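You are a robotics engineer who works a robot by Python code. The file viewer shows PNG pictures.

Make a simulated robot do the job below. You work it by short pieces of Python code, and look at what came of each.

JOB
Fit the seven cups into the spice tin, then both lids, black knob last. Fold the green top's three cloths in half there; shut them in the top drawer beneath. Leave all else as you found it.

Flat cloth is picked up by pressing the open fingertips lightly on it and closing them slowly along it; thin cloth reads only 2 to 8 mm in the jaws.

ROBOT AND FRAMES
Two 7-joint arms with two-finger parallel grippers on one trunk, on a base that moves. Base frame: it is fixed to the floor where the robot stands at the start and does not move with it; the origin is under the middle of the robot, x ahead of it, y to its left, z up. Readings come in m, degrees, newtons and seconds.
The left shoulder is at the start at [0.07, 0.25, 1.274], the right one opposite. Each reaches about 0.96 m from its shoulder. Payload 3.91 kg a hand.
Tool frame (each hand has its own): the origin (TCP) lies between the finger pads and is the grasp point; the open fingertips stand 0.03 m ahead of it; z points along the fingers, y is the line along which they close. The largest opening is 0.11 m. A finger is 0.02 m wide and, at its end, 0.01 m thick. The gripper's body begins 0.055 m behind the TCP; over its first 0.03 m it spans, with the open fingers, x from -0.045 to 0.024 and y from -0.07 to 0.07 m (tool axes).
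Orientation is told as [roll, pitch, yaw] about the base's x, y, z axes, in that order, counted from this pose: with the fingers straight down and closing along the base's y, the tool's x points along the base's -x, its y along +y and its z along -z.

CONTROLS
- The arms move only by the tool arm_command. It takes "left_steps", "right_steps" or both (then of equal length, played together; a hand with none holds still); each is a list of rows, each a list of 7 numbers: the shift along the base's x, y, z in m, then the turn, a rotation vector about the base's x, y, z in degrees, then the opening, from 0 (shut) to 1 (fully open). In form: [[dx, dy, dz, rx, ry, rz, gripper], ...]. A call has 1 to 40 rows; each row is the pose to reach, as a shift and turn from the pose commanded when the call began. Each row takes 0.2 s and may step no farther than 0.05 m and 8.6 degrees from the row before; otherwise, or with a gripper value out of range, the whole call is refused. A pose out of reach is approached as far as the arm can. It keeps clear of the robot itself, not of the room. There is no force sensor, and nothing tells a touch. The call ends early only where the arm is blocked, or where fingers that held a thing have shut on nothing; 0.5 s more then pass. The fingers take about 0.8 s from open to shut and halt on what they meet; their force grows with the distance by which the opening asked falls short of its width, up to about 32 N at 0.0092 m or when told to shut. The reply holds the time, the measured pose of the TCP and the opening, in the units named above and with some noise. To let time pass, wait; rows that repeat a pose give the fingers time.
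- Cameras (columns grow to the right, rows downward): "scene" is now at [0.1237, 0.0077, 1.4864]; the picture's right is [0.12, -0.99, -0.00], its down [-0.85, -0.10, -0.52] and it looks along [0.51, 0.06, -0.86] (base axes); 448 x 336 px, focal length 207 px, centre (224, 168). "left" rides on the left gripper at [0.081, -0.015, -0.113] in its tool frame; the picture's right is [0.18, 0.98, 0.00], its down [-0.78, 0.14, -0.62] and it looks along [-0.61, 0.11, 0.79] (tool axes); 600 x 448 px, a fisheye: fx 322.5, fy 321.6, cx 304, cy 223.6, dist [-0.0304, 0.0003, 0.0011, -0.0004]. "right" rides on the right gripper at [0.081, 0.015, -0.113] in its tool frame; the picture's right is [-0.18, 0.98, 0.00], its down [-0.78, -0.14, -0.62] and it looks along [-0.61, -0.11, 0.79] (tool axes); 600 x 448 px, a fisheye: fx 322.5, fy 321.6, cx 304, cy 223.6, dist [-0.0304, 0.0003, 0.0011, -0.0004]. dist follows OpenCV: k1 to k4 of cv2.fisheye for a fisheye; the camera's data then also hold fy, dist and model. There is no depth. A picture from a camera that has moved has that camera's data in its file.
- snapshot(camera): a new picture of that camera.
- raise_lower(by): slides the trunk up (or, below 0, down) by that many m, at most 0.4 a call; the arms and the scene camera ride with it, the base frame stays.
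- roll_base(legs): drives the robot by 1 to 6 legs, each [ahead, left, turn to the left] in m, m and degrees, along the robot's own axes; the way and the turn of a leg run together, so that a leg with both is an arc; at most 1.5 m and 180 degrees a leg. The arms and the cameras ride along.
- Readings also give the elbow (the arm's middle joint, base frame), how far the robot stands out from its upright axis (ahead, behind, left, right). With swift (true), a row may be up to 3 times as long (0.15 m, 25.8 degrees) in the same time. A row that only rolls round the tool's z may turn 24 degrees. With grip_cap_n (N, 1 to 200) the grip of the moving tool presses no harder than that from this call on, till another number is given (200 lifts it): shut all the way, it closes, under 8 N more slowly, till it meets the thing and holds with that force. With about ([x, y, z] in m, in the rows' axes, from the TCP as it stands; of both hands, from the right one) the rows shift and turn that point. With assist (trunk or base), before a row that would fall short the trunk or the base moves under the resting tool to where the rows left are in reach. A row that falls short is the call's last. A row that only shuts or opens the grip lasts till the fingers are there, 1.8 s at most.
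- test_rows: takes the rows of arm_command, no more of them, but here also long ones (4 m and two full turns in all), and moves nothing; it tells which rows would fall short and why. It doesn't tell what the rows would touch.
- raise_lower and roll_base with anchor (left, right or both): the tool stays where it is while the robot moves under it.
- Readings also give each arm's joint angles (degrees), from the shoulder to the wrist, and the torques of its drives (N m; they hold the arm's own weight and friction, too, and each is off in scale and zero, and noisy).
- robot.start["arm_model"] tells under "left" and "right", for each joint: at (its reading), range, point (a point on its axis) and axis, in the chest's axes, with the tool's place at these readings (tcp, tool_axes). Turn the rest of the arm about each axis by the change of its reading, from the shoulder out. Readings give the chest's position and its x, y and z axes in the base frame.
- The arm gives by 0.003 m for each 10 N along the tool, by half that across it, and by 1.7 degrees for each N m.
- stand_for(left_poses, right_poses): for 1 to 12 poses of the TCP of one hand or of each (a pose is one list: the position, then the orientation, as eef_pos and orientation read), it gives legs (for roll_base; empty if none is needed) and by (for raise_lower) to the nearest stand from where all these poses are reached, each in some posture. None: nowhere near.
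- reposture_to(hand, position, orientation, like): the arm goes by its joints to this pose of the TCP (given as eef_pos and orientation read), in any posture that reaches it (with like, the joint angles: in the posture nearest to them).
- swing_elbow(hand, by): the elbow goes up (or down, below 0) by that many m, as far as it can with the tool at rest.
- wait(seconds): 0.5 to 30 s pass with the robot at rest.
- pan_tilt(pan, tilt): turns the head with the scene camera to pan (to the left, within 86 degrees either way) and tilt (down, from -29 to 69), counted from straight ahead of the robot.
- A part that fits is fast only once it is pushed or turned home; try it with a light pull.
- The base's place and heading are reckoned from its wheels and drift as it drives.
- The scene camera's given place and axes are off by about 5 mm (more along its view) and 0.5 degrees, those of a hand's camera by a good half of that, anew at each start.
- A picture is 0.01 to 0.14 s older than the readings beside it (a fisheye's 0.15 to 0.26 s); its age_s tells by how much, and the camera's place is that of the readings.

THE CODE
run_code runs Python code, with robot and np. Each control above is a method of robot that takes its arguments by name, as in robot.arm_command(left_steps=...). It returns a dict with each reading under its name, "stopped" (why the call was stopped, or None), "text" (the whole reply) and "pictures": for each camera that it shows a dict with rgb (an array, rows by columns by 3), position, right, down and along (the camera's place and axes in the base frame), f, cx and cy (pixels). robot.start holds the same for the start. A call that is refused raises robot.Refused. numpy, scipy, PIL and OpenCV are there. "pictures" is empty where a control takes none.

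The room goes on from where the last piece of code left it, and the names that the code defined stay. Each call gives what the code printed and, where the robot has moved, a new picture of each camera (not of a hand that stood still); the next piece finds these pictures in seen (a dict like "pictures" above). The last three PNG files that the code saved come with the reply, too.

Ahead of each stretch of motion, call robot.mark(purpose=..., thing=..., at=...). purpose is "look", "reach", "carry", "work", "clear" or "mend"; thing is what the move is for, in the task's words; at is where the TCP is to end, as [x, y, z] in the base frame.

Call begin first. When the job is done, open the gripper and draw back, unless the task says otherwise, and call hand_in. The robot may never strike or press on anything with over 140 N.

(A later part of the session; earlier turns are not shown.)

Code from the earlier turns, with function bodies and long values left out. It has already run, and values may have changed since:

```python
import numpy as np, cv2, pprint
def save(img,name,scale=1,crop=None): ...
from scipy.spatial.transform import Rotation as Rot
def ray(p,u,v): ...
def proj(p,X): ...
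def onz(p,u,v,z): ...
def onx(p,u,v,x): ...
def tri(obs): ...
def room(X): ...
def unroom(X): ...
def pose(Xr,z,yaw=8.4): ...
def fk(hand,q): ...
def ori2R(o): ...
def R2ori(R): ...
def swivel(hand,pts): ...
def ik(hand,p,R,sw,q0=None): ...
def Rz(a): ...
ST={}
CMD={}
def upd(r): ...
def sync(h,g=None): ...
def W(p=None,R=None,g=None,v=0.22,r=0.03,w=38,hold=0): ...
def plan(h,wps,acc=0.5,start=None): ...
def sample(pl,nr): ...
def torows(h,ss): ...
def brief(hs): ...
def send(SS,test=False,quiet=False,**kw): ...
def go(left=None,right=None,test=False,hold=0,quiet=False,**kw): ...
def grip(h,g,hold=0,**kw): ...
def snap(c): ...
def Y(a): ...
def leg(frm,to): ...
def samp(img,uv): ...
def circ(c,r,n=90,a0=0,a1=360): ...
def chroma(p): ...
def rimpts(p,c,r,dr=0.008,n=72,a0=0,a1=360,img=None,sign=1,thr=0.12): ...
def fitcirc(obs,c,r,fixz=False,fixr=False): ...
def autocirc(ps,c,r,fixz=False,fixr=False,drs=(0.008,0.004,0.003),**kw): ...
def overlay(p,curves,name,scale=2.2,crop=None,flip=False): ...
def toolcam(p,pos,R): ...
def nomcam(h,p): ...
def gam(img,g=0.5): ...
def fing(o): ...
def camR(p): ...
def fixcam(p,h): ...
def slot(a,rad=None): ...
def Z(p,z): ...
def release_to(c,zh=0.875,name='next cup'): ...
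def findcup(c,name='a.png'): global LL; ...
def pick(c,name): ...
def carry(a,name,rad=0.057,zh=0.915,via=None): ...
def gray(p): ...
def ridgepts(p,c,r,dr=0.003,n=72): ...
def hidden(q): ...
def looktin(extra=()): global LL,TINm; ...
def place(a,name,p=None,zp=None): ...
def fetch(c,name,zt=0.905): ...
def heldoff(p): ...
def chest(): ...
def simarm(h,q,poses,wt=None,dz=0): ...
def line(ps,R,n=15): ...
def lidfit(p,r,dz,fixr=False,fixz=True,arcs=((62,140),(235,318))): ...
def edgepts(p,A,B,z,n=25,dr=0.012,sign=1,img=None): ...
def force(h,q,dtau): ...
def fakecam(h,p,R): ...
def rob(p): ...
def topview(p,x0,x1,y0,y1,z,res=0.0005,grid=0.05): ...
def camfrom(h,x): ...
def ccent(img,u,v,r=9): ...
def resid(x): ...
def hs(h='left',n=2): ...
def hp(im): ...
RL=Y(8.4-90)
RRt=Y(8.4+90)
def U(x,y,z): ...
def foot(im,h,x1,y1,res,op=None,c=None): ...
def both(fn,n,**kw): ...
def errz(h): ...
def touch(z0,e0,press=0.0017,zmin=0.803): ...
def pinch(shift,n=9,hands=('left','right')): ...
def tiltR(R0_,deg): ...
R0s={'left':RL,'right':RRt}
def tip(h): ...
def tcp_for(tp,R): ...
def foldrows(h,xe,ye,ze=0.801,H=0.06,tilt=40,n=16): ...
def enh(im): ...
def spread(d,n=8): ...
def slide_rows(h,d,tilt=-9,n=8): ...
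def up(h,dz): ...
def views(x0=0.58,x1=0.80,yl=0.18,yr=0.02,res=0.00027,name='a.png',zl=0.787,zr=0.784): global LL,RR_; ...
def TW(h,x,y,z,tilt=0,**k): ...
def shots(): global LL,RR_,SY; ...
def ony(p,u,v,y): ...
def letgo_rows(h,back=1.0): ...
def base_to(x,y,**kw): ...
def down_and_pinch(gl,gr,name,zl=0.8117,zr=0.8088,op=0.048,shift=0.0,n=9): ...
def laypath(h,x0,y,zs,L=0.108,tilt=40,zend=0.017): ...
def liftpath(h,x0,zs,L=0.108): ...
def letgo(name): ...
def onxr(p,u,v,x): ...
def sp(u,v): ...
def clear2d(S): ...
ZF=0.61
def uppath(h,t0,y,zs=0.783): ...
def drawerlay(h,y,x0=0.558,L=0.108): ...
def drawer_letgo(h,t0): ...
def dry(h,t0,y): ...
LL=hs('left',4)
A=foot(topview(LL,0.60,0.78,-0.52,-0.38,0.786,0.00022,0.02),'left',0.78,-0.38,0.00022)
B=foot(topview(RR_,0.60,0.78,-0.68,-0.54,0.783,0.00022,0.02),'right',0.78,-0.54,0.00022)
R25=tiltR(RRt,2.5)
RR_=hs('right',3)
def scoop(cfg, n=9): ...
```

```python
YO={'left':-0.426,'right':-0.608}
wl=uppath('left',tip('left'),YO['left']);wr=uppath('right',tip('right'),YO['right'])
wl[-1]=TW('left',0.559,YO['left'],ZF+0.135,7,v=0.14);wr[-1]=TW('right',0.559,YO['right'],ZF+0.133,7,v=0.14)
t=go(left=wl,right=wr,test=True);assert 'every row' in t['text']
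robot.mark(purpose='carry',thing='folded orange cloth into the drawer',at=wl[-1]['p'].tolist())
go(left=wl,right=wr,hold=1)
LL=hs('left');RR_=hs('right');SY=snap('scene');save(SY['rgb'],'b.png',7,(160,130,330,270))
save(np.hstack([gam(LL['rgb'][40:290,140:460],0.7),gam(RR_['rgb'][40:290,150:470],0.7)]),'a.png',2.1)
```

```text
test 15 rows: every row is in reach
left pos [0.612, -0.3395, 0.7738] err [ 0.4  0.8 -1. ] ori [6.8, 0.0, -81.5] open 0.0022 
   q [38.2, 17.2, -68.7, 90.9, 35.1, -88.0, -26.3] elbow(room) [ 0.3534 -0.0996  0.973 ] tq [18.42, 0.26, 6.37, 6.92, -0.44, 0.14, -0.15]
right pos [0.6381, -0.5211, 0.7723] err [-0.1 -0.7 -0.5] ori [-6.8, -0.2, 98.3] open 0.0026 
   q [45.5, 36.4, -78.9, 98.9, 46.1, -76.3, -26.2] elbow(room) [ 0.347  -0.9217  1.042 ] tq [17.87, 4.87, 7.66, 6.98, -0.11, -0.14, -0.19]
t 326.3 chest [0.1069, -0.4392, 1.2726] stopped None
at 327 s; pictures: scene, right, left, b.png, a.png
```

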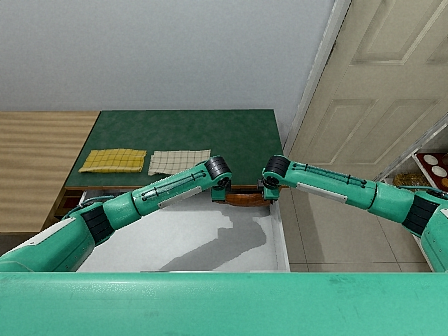

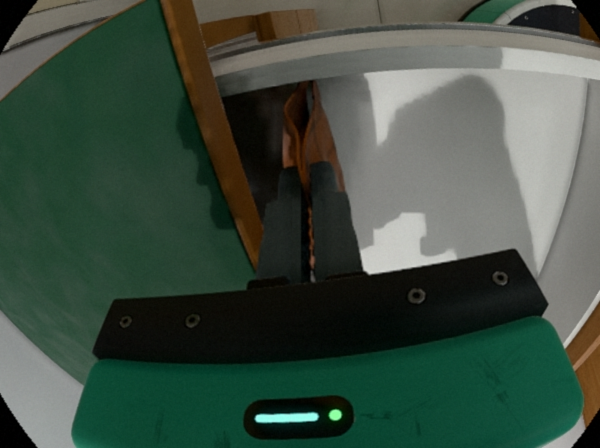

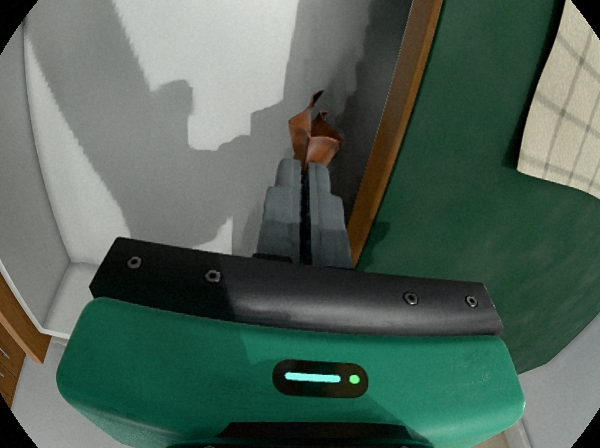

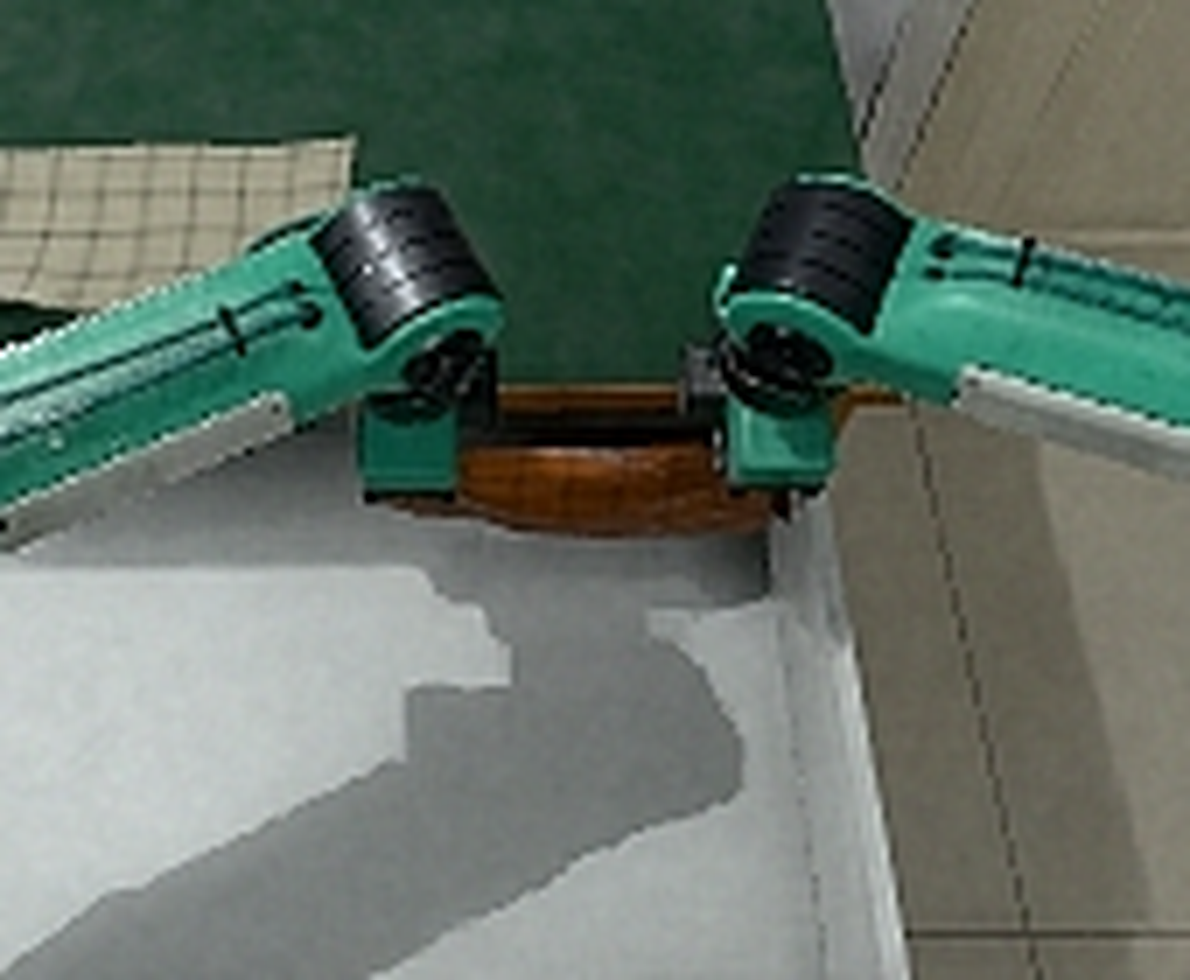

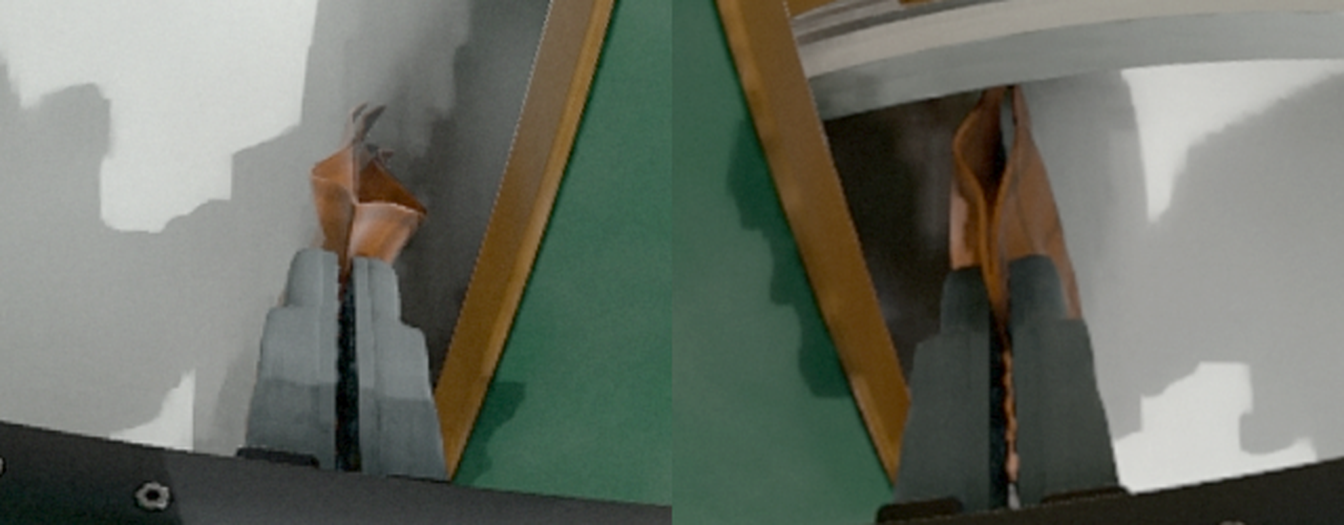

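```python
LL=hs('left',1);RR_=hs('right',1)
save(np.hstack([gam(LL['rgb'][60:220,240:380],0.55),gam(RR_['rgb'][60:220,240:380],0.55)]),'a.png',5)
for y in (-0.39,-0.396,-0.402): print(y,ony(LL,318,91,y).round(3),ony(LL,325,113,y).round(3))
SY=snap('scene');print([onxr(SY,u,v,0.535).round(3) for u,v in [(248,207),(228,204),(268,205)]])
```

```text
-0.39 [ 0.569 -0.39   0.695] [ 0.565 -0.39   0.738]
-0.396 [ 0.574 -0.396  0.671] [ 0.57  -0.396  0.72 ]
-0.402 [ 0.579 -0.402  0.647] [ 0.575 -0.402  0.701]
[array([ 0.535, -0.554,  0.667]), array([ 0.535, -0.468,  0.698]), array([ 0.535, -0.636,  0.687])]
at 327 s; pictures: a.png
```

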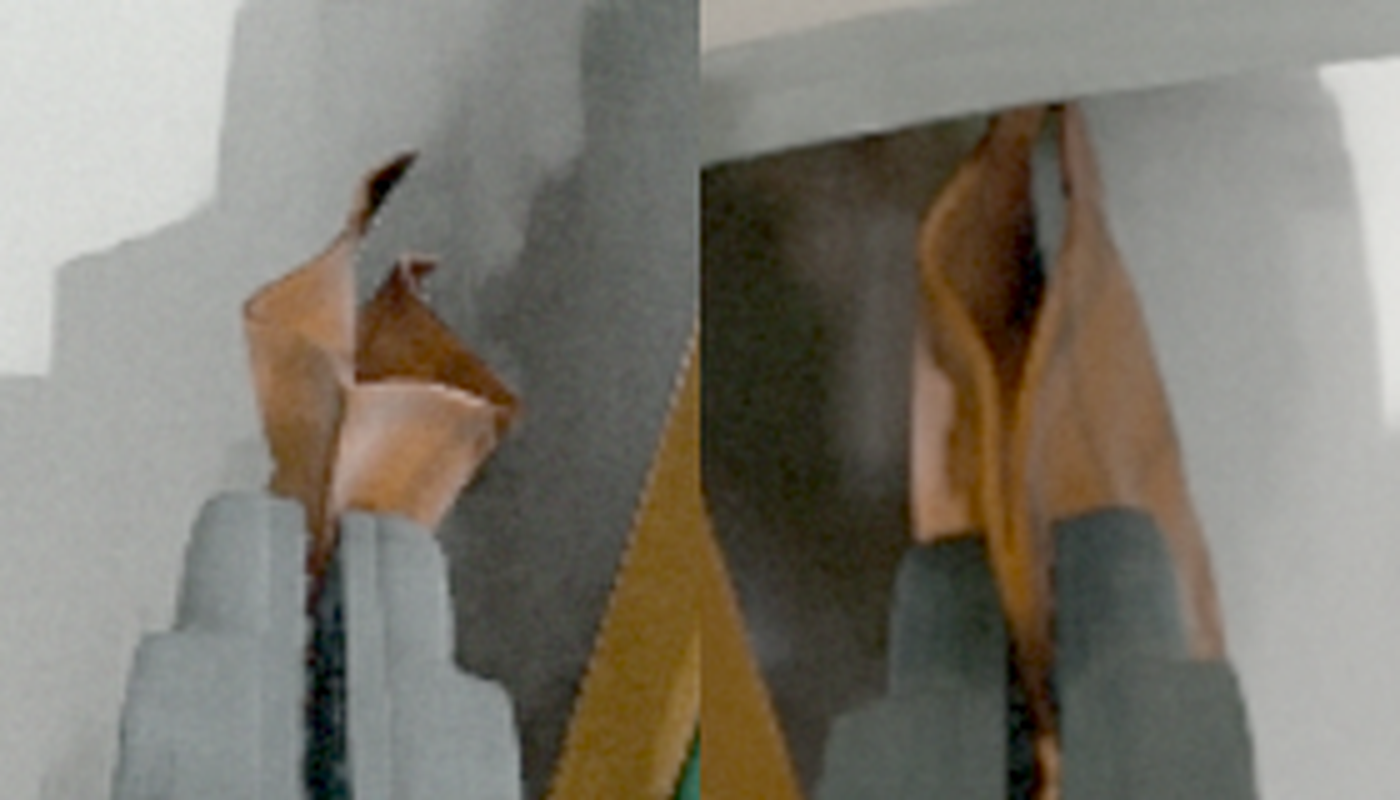

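```python
def drawerlay(h,y,L=0.108,x0=0.559,zend=0.02):
    return [TW(h,x0-0.007,y,ZF+L-0.002,9,v=0.08,r=0.012),TW(h,x0-0.038,y,ZF+L-0.018,15,v=0.09,r=0.02),TW(h,x0-0.082,y,ZF+0.05+0.4*(L-0.108),21,v=0.1,r=0.02),TW(h,x0-0.120,y,ZF+zend,24,v=0.08)]
wl=drawerlay('left',YO['left'],0.114,zend=0.021);wr=drawerlay('right',YO['right'],0.104,zend=0.019)
for h,w in(('left',wl),('right',wr)):
    S=sample(plan(h,w),20);p,R,g=S[-1];print(h,clear2d(S),clear2d(drawer_letgo(h,room(p+0.03*R[:,2]))))
t=go(left=wl,right=wr,test=True);assert 'every row' in t['text']
robot.mark(purpose='carry',thing='lay the folded orange cloth in the drawer',at=wl[-1]['p'].tolist())
go(left=wl,right=wr,hold=1)
LL=hs('left');RR_=hs('right');SY=snap('scene');save(SY['rgb'],'b.png',7,(160,150,330,280))
save(np.hstack([gam(LL['rgb'][40:290,160:520],0.7),gam(RR_['rgb'][40:290,90:450],0.7)]),'a.png',2.0)
```

```text
left {'top': 0.0155, 'wall': 0.0185, 'panel': 0.0237, 'floor': 0.0169} {'top': 0.1119, 'wall': 0.0183, 'panel': 0.0215, 'floor': 0.0158}
right {'top': 0.0148, 'wall': 0.0177, 'panel': 0.0237, 'floor': 0.0149} {'top': 0.1117, 'wall': 0.0175, 'panel': 0.0211, 'floor': 0.0138}
test 11 rows: every row is in reach
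left pos [0.4844, -0.3583, 0.6575] err [-0.1  0.8 -0.9] ori [23.9, 0.0, -81.5] open 0.0022 
   q [21.6, 20.6, -80.9, 95.1, 0.7, -74.3, -8.5] elbow(room) [ 0.2504 -0.0776  0.9189] tq [10.38, 0.94, 3.77, 7.86, -0.61, 0.34, -0.28]
right pos [0.5106, -0.5397, 0.6563] err [-0.4 -0.6 -0.1] ori [-23.7, -0.3, 98.5] open 0.0026 
   q [26.3, 38.5, -86.9, 103.0, 4.9, -64.4, -4.6] elbow(room) [ 0.2513 -0.9337  0.982 ] tq [10.93, 5.83, 4.41, 8.56, -0.33, 0.04, -0.23]
t 329.6 chest [0.1058, -0.4393, 1.2724] stopped None
at 330 s; pictures: scene, right, left, b.png, a.png
```

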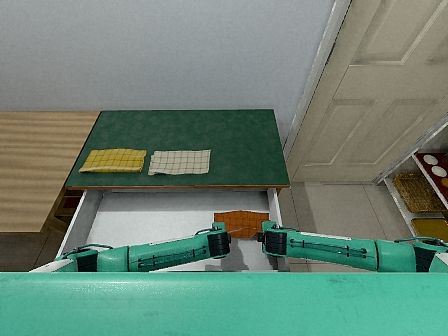

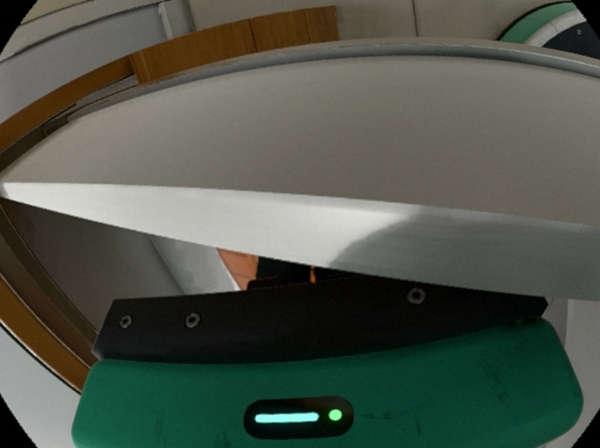

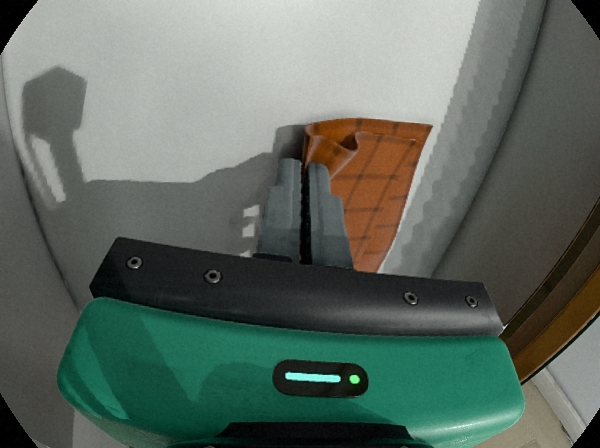

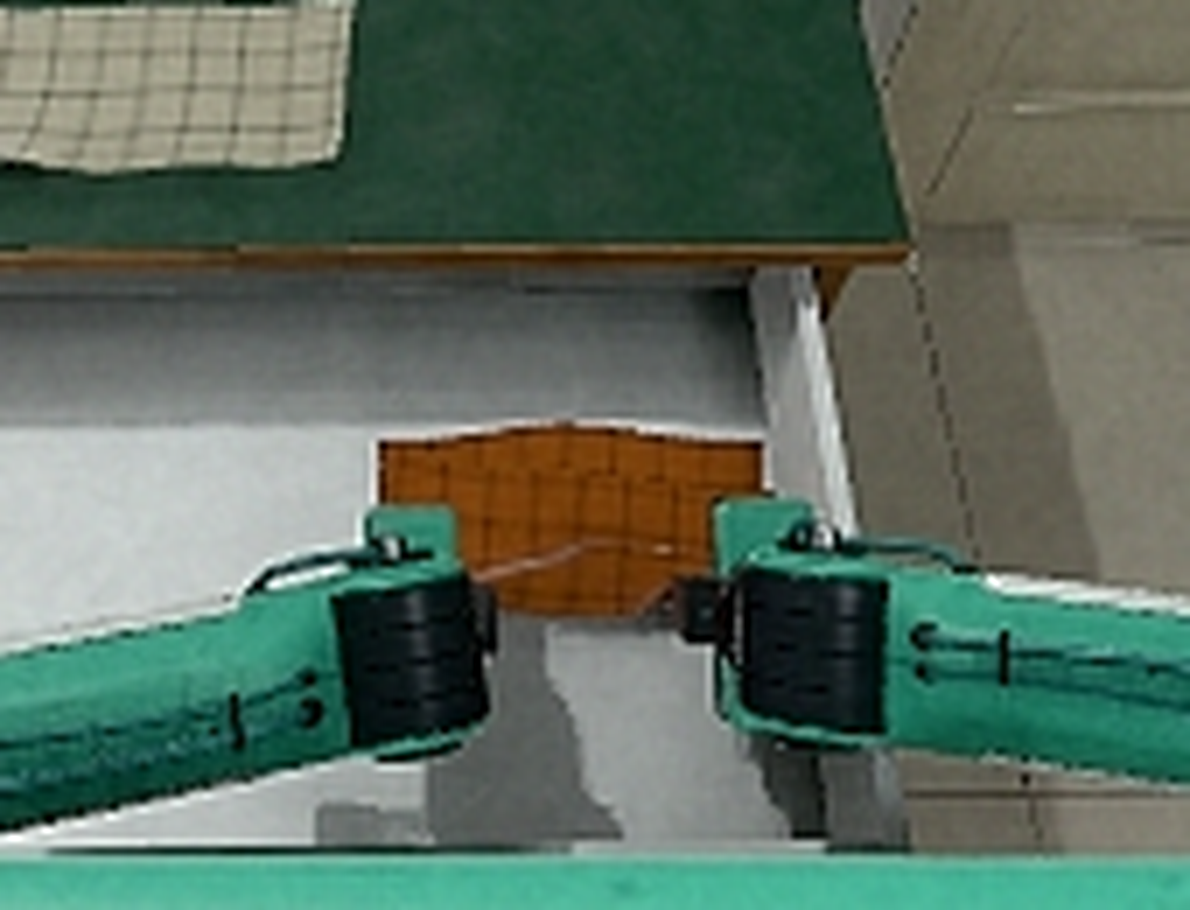

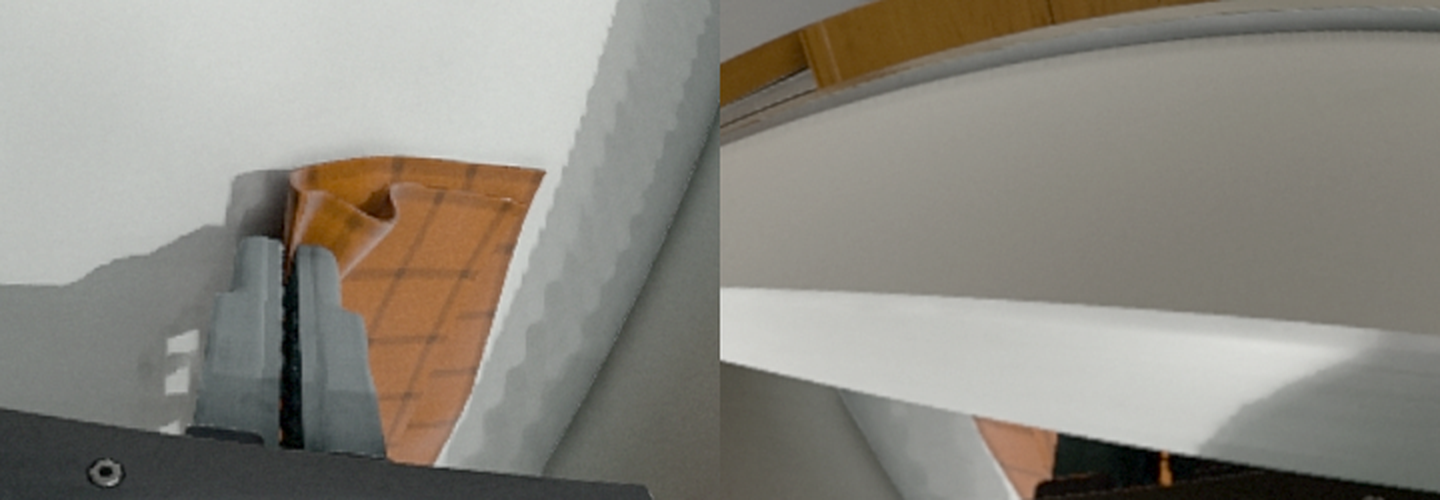

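```python
def drawer_release(name,zend=0.835,xend=0.47):
    SS={}
    for h in('left','right'):
        t0=tip(h);S=drawer_letgo(h,t0);z0=t0[2]+0.095;x1=t0[0]-0.03
        for f,fx in((0.36,0.15),(0.68,0.45),(0.9,0.8),(1,1),(1,1)):
            R=tiltR(R0s[h],5-2*f);S.append((tcp_for([x1+(xend-x1)*fx,t0[1],z0+(zend-z0)*f],R),R,0.036+0.008*f))
        SS[h]=S
    t=send(SS,test=True);assert 'every row' in t['text']
    robot.mark(purpose='clear',thing=name,at=SS['left'][-1][0].tolist())
    send(SS)
def dview(yc,name='a.png'):
    global LL,RR_,SY
    LL=hs('left');RR_=hs('right');SY=snap('scene')
    A=topview(LL,0.38,0.60,yc-0.16,yc+0.16,ZF+0.003,0.00045,0.02);B=topview(RR_,0.38,0.60,yc-0.16,yc+0.16,ZF+0.003,0.00045,0.02)
    save(gam(np.hstack([A,B]),0.8),name)
drawer_release('folded orange cloth')
dview(-0.52)
```

```text
test 14 rows: every row is in reach
left pos [0.5257, -0.352, 0.8644] err [ 0.1  1.  -0.6] ori [3.2, -0.1, -81.8] open 0.0448 
   q [36.1, 19.7, -65.8, 111.5, 39.1, -104.7, -17.4] elbow(room) [ 0.3395 -0.0824  0.969 ] tq [16.02, 0.92, 5.93, 6.38, -0.3, 0.17, -0.26]
right pos [0.5521, -0.5342, 0.8644] err [-0.1 -1.2 -0.6] ori [-3.0, 0.1, 98.5] open 0.0431 
   q [46.0, 42.7, -75.9, 120.0, 51.2, -89.8, -17.2] elbow(room) [ 0.3307 -0.9576  1.0638] tq [16.09, 5.06, 7.44, 6.74, 0.01, -0.16, -0.22]
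t 333.6 chest [0.1065, -0.4396, 1.273] stopped None
at 334 s; pictures: scene, right, left, a.png
```

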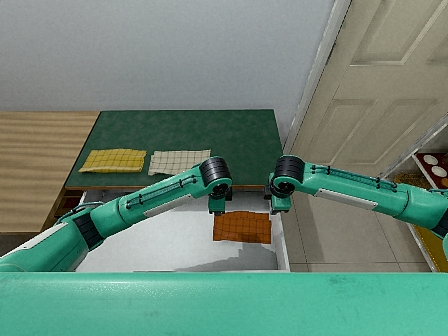

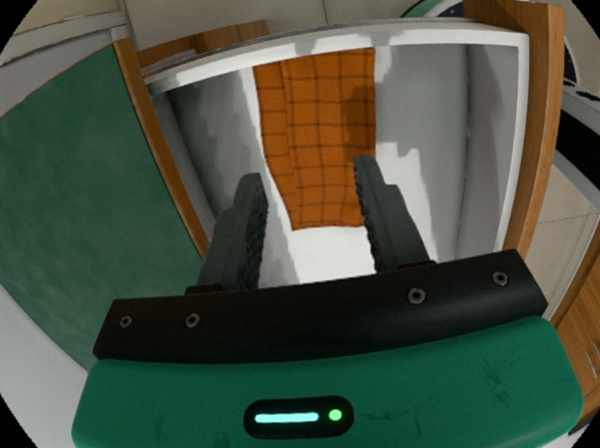

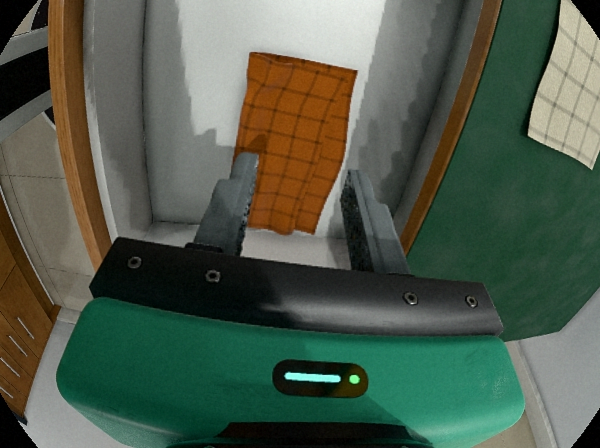

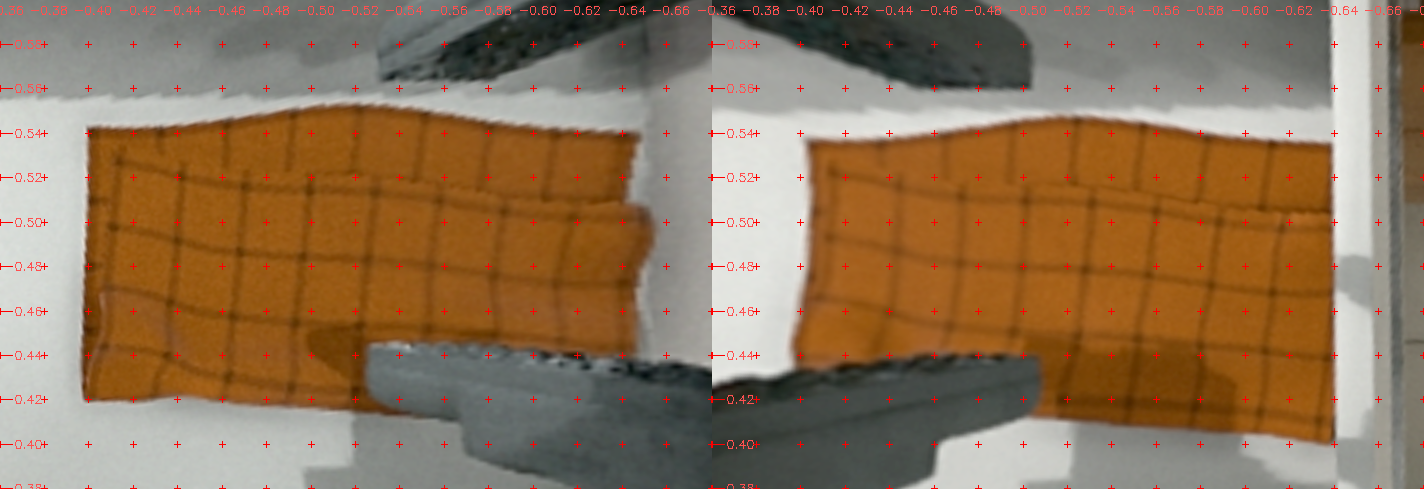

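```python
XAX=U(1,0,0)
def leanR(R,deg): return Rot.from_rotvec(np.radians(deg)*XAX).as_matrix()@R
RML=tiltR(RL,22);RMR=leanR(tiltR(RRt,22),-6)
print(room(RMR[:,2]))
def TP(tp,R,**k): return W(tcp_for(tp,R),R,**k)
tl=np.array([0.514,-0.455,0.6175]);tr=np.array([0.500,-0.598,0.6150])
wl=[TP([0.49,-0.448,0.72],RML,g=0.0,v=0.16,r=0.03),TP(tl+[-0.002,0,0.02],RML,v=0.14,r=0.01),TP(tl,RML,v=0.03)]
wr=[TP([0.48,-0.60,0.72],RMR,g=0.0,v=0.16,r=0.03),TP(tr+[-0.002,0,0.02],RMR,v=0.14,r=0.01),TP(tr,RMR,v=0.03)]
for h,w,d in(('left',wl,0.021),('right',wr,0.034)):
    S=sample(plan(h,w),20);p,R,g=S[-1];print(h,clear2d(S),clear2d([(p+U(d,0,0),R,g)]),'cam',room(p+R@np.array([0.081,0.015 if h=='right' else -0.015,-0.113])).round(3))
t=go(left=wl,right=wr,test=True);assert 'every row' in t['text']
robot.mark(purpose='mend',thing="top layer of the orange cloth",at=wl[-1]['p'].tolist())
go(left=wl,right=wr,hold=1)
LL=hs('left');RR_=hs('right')
save(np.hstack([gam(LL['rgb'][60:290,160:460],0.7),gam(RR_['rgb'][60:290,150:450],0.7)]),'a.png',2.3)
```

```text
[ 0.3746 -0.0969 -0.9221]
left {'top': 0.0369, 'wall': 0.0906, 'panel': 0.0971, 'floor': 0.0038} {'top': 0.0202, 'wall': 0.1115, 'panel': 0.1237, 'floor': 0.0038} cam [ 0.447 -0.374  0.744]
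right {'top': 0.0512, 'wall': 0.0763, 'panel': 0.0841, 'floor': 0.0013} {'top': 0.0222, 'wall': 0.1102, 'panel': 0.1227, 'floor': 0.0013} cam [ 0.433 -0.665  0.75 ]
test 11 rows: every row is in reach
left pos [0.5635, -0.3758, 0.6444] err [-0.3  0.9 -0.9] ori [21.9, 0.0, -81.6] open 0.0 
   q [28.4, 13.8, -79.6, 81.6, 9.3, -69.5, -13.5] elbow(room) [ 0.2981 -0.124   0.9279] tq [14.48, -1.41, 4.09, 7.53, -0.68, 0.34, -0.22]
right pos [0.5707, -0.5182, 0.6423] err [ 0.2 -0.9 -0.4] ori [-21.8, 5.9, 98.5] open 0.0 
   q [33.8, 31.4, -89.3, 92.4, 12.9, -67.2, -9.2] elbow(room) [ 0.302  -0.8916  0.9799] tq [14.08, 3.43, 5.28, 7.65, -0.22, -0.08, -0.19]
t 336.2 chest [0.1061, -0.4394, 1.2723] stopped None
at 336 s; pictures: scene, right, left, a.png
```

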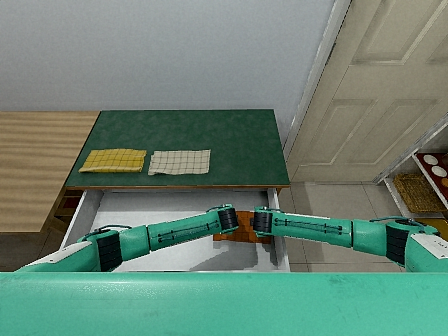

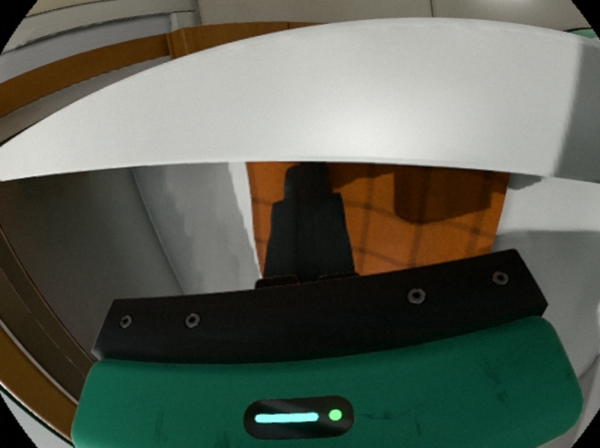

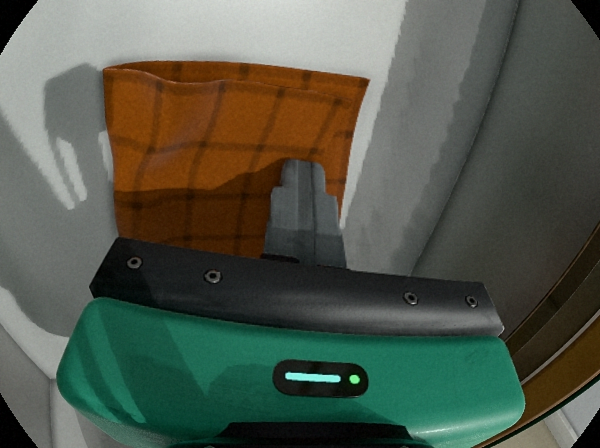

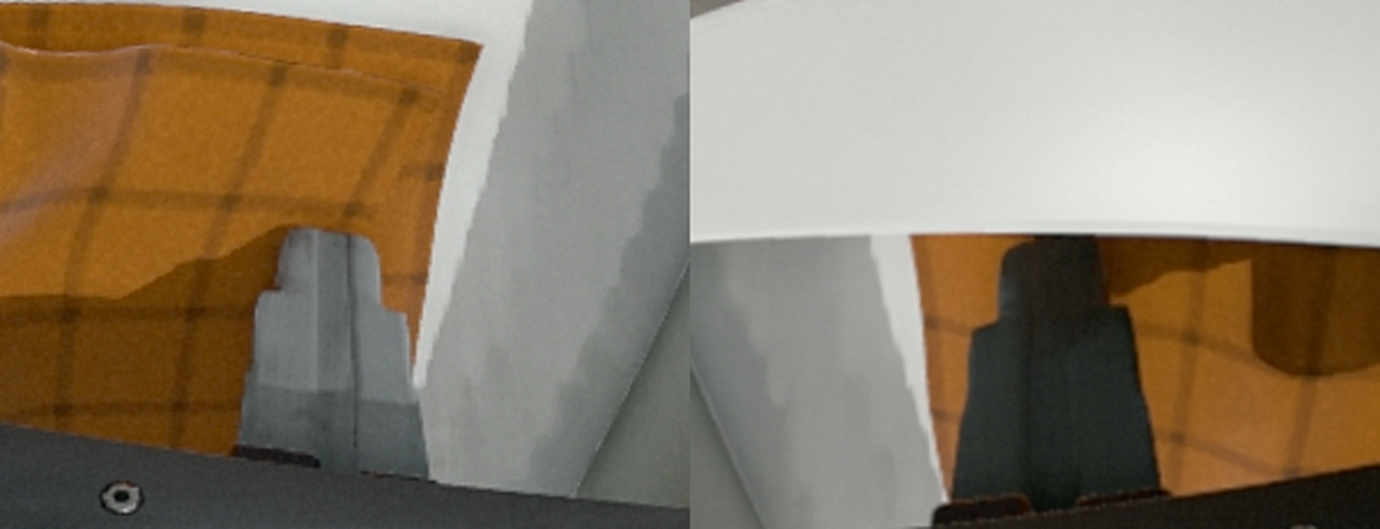

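```python
def zerr(n=1):
    return {h:round(errz(h)*1000,1) for h in CMD}
tq0={h:np.array(ST[h+'_joint torques']) for h in CMD}
send({h:[(CMD[h]['p']-[0,0,0.0022],CMD[h]['R'],0.0)] for h in CMD},quiet=True)
print(zerr(),{h:(ST[h+'_eef_pos'],ST[h+'_joint torques']) for h in CMD})
```

```text
{'left': np.float64(-0.3), 'right': np.float64(0.3)} {'left': ([0.5645, -0.3762, 0.6428], [13.6, -1.72, 4.53, 7.22, -0.51, 0.36, -0.25]), 'right': ([0.5706, -0.5187, 0.6408], [13.07, 3.34, 5.1, 7.27, -0.26, -0.12, -0.15])}
at 337 s; pictures: scene
```

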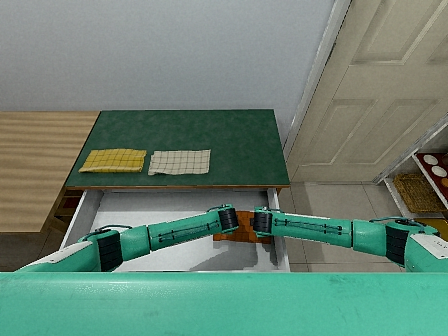

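```python
send({h:[(CMD[h]['p']-[0,0,0.0012],CMD[h]['R'],0.0)] for h in CMD},quiet=True)
print(zerr(),{h:(ST[h+'_eef_pos'],ST[h+'_joint torques']) for h in CMD})
LL=hs('left');RR_=hs('right')
save(np.hstack([gam(LL['rgb'][60:290,160:460],0.7),gam(RR_['rgb'][60:290,150:450],0.7)]),'a.png',2.3)
```

```text
{'left': np.float64(0.6), 'right': np.float64(1.2)} {'left': ([0.5642, -0.376, 0.6425], [12.42, -1.0, 3.88, 5.64, -0.38, 0.13, -0.25]), 'right': ([0.5705, -0.5188, 0.6405], [11.61, 3.44, 3.74, 6.16, 0.01, -0.02, -0.12])}
at 337 s; pictures: scene, a.png
```

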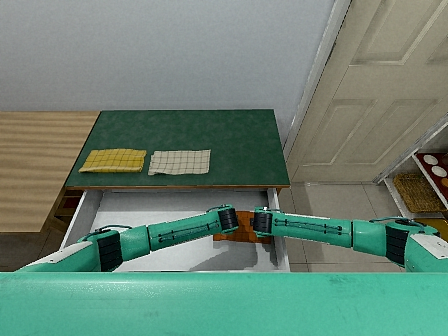

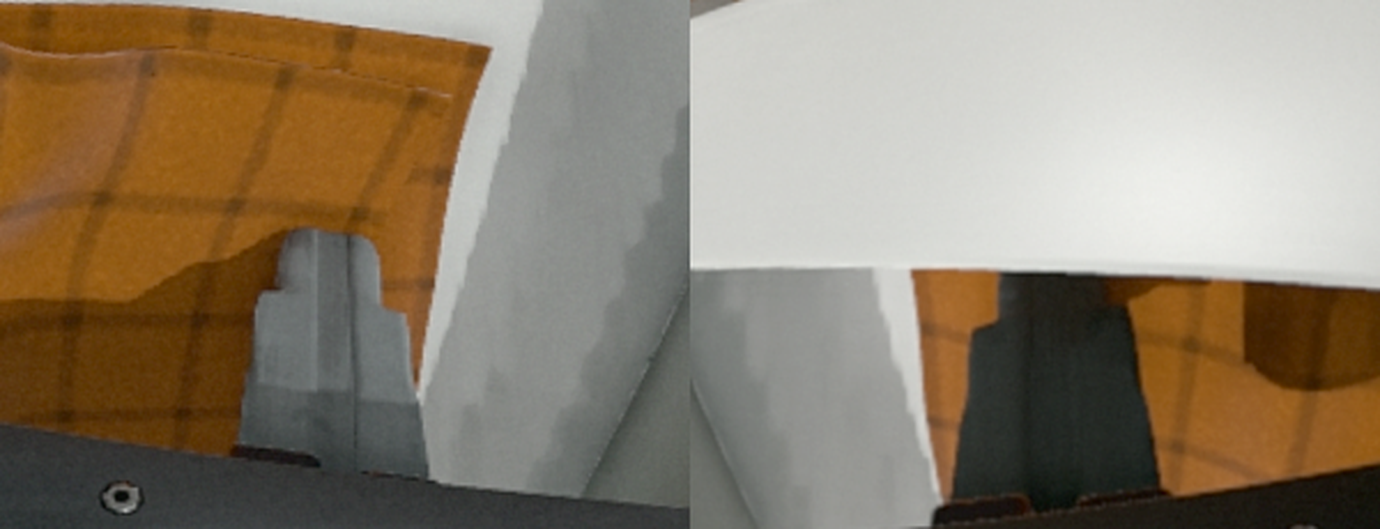

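```python
def slide(dl,dr,n=3,dz=0.0):
    c={h:dict(CMD[h]) for h in CMD};d={'left':dl,'right':dr}
    send({h:[(c[h]['p']+U(d[h][0]*(i+1)/n,d[h][1]*(i+1)/n,dz),c[h]['R'],0.0) for i in range(n)] for h in c},quiet=True)
    print(zerr(),{h:(room(ST[h+'_eef_pos'])-room(CMD[h]['p'])).round(4) for h in CMD})
L0=LL
robot.mark(purpose='mend',thing="slide the orange cloth's top layer level",at=(CMD['left']['p']+U(0.021,0.006,0)).tolist())
slide((0.010,0.003),(0.016,0.003),3,0.0004)
LL=hs('left',3);RR_=hs('right')
A=topview(L0,0.40,0.57,-0.50,-0.38,ZF+0.003,0.00022,0.02);B=topview(LL,0.40,0.57,-0.50,-0.38,ZF+0.003,0.00022,0.02)
save(gam(np.hstack([A,B]),0.8),'a.png')
```

```text
{'left': np.float64(0.4), 'right': np.float64(1.0)} {'left': array([0.0006, 0.001 , 0.0004]), 'right': array([-0.0001, -0.0014,  0.001 ])}
at 338 s; pictures: scene, right, left, a.png
```

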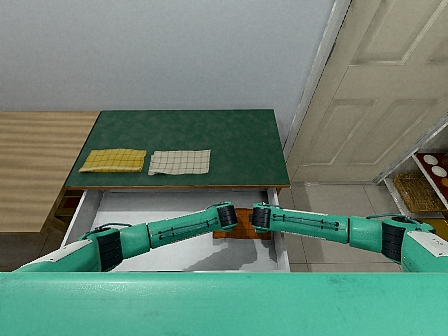

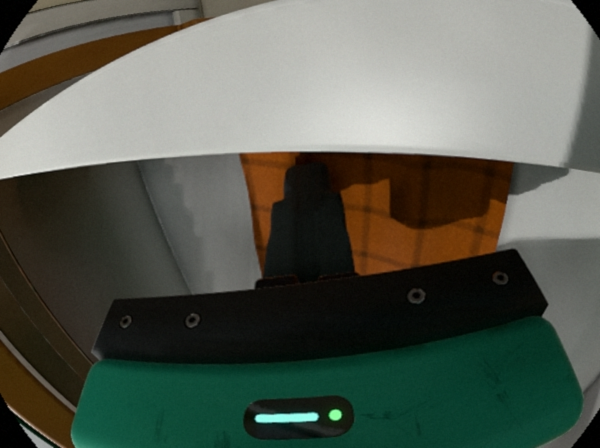

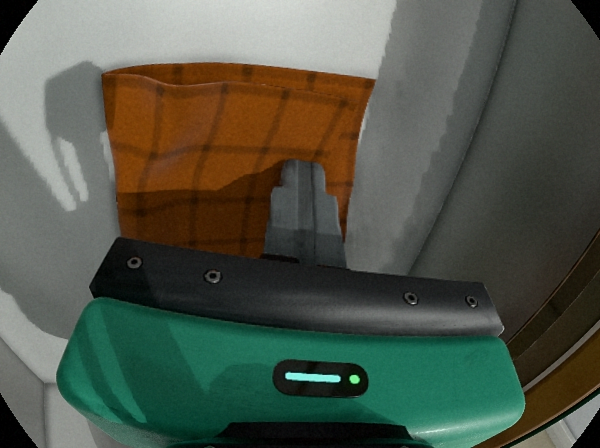

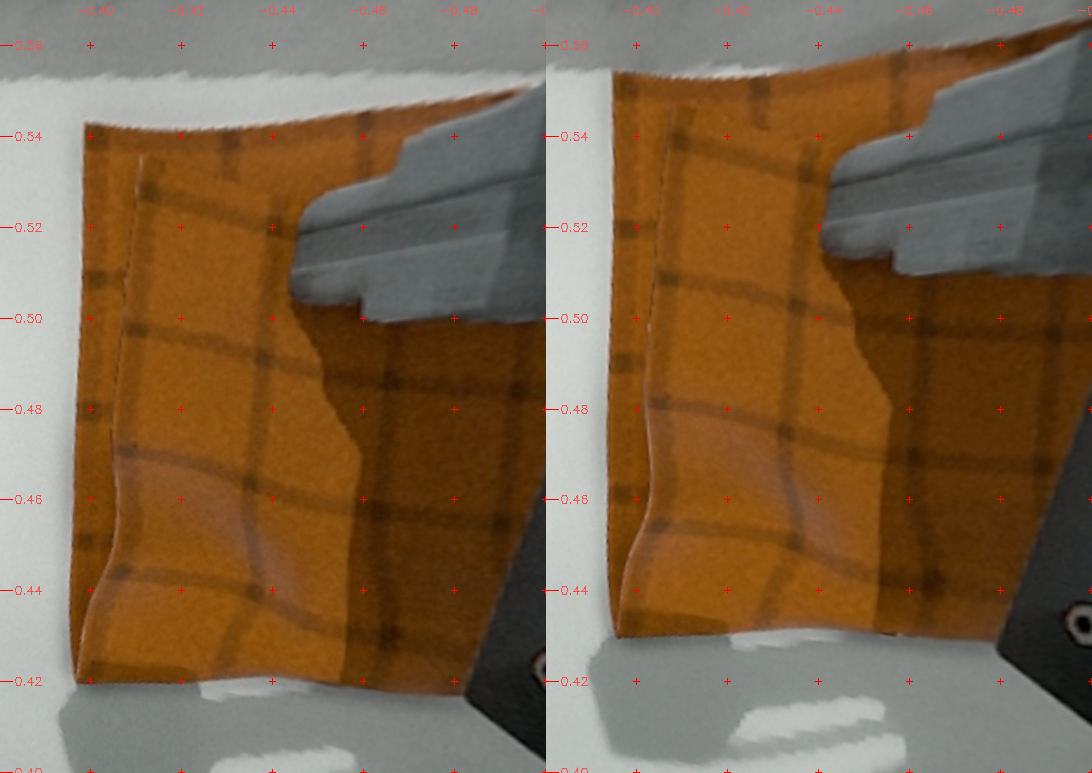

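```python
robot.mark(purpose='mend',thing="orange cloth out from under the top's edge",at=(CMD['left']['p']+U(-0.055,0,0)).tolist())
tl=tip('left')+[-0.055,0.0,0];tr=tip('right')+[-0.061,0.0,0]
wl=[TP(tl,RML,v=0.06,r=0.0),TP(tl+[0.0,0,0.018],RML,v=0.08,r=0.008),TP([0.476,-0.457,0.655],RL,g=0.024,v=0.1)]
wr=[TP(tr,RMR,v=0.0665,r=0.0),TP(tr+[0.0,0,0.018],RMR,v=0.08,r=0.008),TP([0.470,-0.593,0.653],RRt,g=0.034,v=0.1)]
for h,w in(('left',wl),('right',wr)): print(h,clear2d(sample(plan(h,w),30)))
t=go(left=wl,right=wr,test=True);assert 'every row' in t['text']
go(left=wl[:1],right=wr[:1],quiet=True)
go(left=wl[1:],right=wr[1:],hold=1)
def dv2(x0=0.35,x1=0.53,yl=-0.38,yr=-0.53,w=0.14,res=0.00022):
    global LL,RR_
    LL=hs('left',3);RR_=hs('right',3)
    A=foot(topview(LL,x0,x1,yl-w,yl,ZF+0.003,res,0.02),'left',x1,yl,res);B=foot(topview(RR_,x0,x1,yr-w,yr,ZF+0.002,res,0.02),'right',x1,yr,res)
    save(gam(np.hstack([A,B]),0.7),'a.png')
dv2()
```

```text
left {'top': 0.03, 'wall': 0.0459, 'panel': 0.0577, 'floor': 0.0008}
right {'top': 0.036, 'wall': 0.0317, 'panel': 0.0437, 'floor': 0.0}
test 9 rows: every row is in reach
left pos [0.5372, -0.382, 0.6843] err [-0.5  0.6 -0.7] ori [0.0, 0.0, -81.7] open 0.0235 
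   q [30.6, 13.3, -73.0, 84.5, 33.1, -83.0, -24.4] elbow(room) [ 0.3128 -0.127   0.937 ] tq [14.6, -1.54, 4.81, 7.91, -0.29, 0.25, -0.15]
right pos [0.552, -0.519, 0.683] err [ 0.4 -1.   0. ] ori [0.2, 0.0, 98.6] open 0.0341 
   q [38.1, 34.0, -84.4, 95.4, 43.8, -71.7, -23.3] elbow(room) [ 0.3198 -0.9073  1.0049] tq [14.85, 4.23, 5.86, 7.44, -0.04, -0.06, -0.12]
t 340.9 chest [0.1064, -0.4394, 1.2727] stopped None
at 341 s; pictures: scene, right, left, a.png
```

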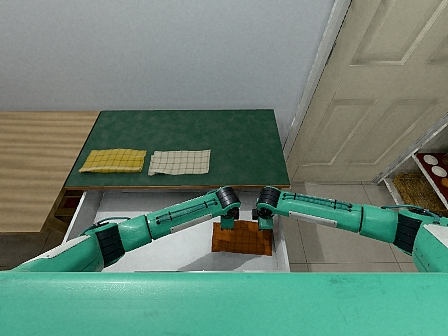

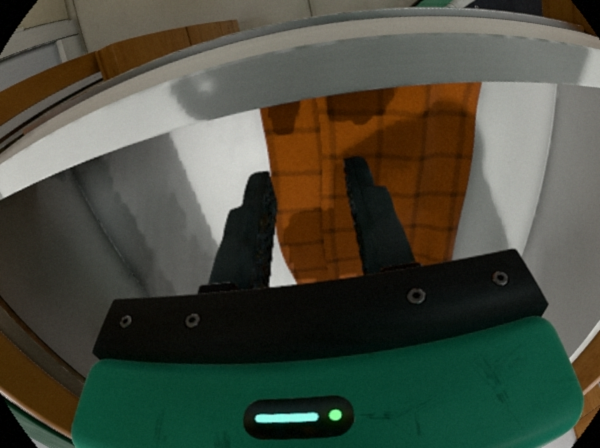

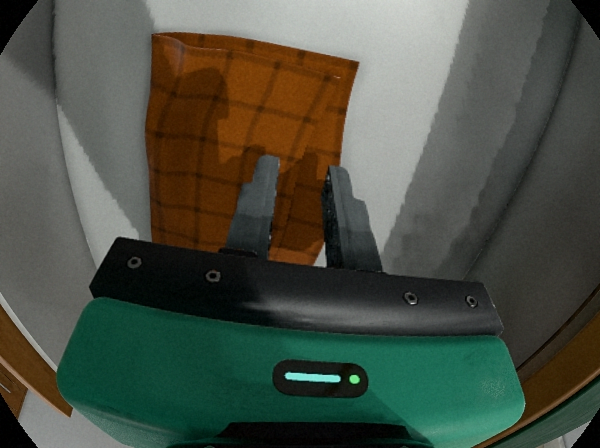

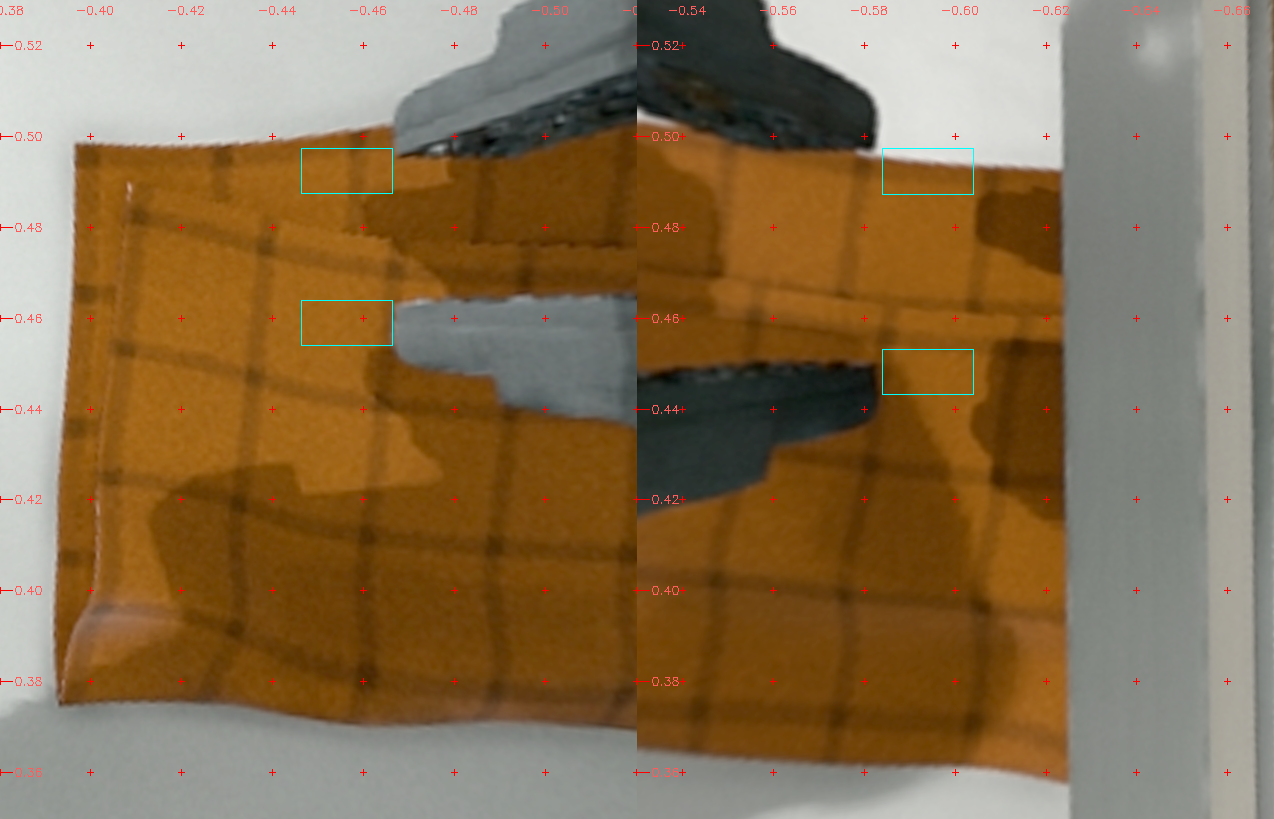

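```python
Rl1=tiltR(RL,-1.0);Rr1=tiltR(RRt,-1.0)
wl=[TP([0.482,-0.457,0.622],Rl1,g=0.024,v=0.09,r=0),TP([0.482,-0.457,0.6122],Rl1,v=0.03)]
wr=[TP([0.469,-0.593,0.619],Rr1,g=0.034,v=0.09,r=0),TP([0.469,-0.593,0.6088],Rr1,v=0.03)]
robot.mark(purpose='mend',thing="pin the orange cloth's bottom layer",at=wl[-1]['p'].tolist())
go(left=wl,right=wr)
print(zerr())
dv2()
```

```text
left pos [0.5441, -0.3807, 0.6417] err [-0.   0.9 -0.5] ori [-0.7, 0.0, -81.7] open 0.0235 
   q [30.5, 11.1, -74.4, 76.0, 33.7, -77.0, -26.8] elbow(room) [ 0.3128 -0.1412  0.9339] tq [14.88, -2.19, 4.11, 7.43, -0.29, 0.24, -0.2]
right pos [0.5509, -0.5191, 0.6389] err [-0.2 -1.1  0.1] ori [0.8, -0.1, 98.6] open 0.0341 
   q [36.7, 31.4, -86.1, 88.1, 43.6, -66.7, -25.2] elbow(room) [ 0.3172 -0.8908  0.9911] tq [14.33, 4.47, 5.6, 6.79, -0.09, -0.04, -0.11]
t 342.2 chest [0.1063, -0.4395, 1.2724] stopped None
{'left': np.float64(-0.5), 'right': np.float64(0.1)}
at 342 s; pictures: scene, right, left, a.png
```

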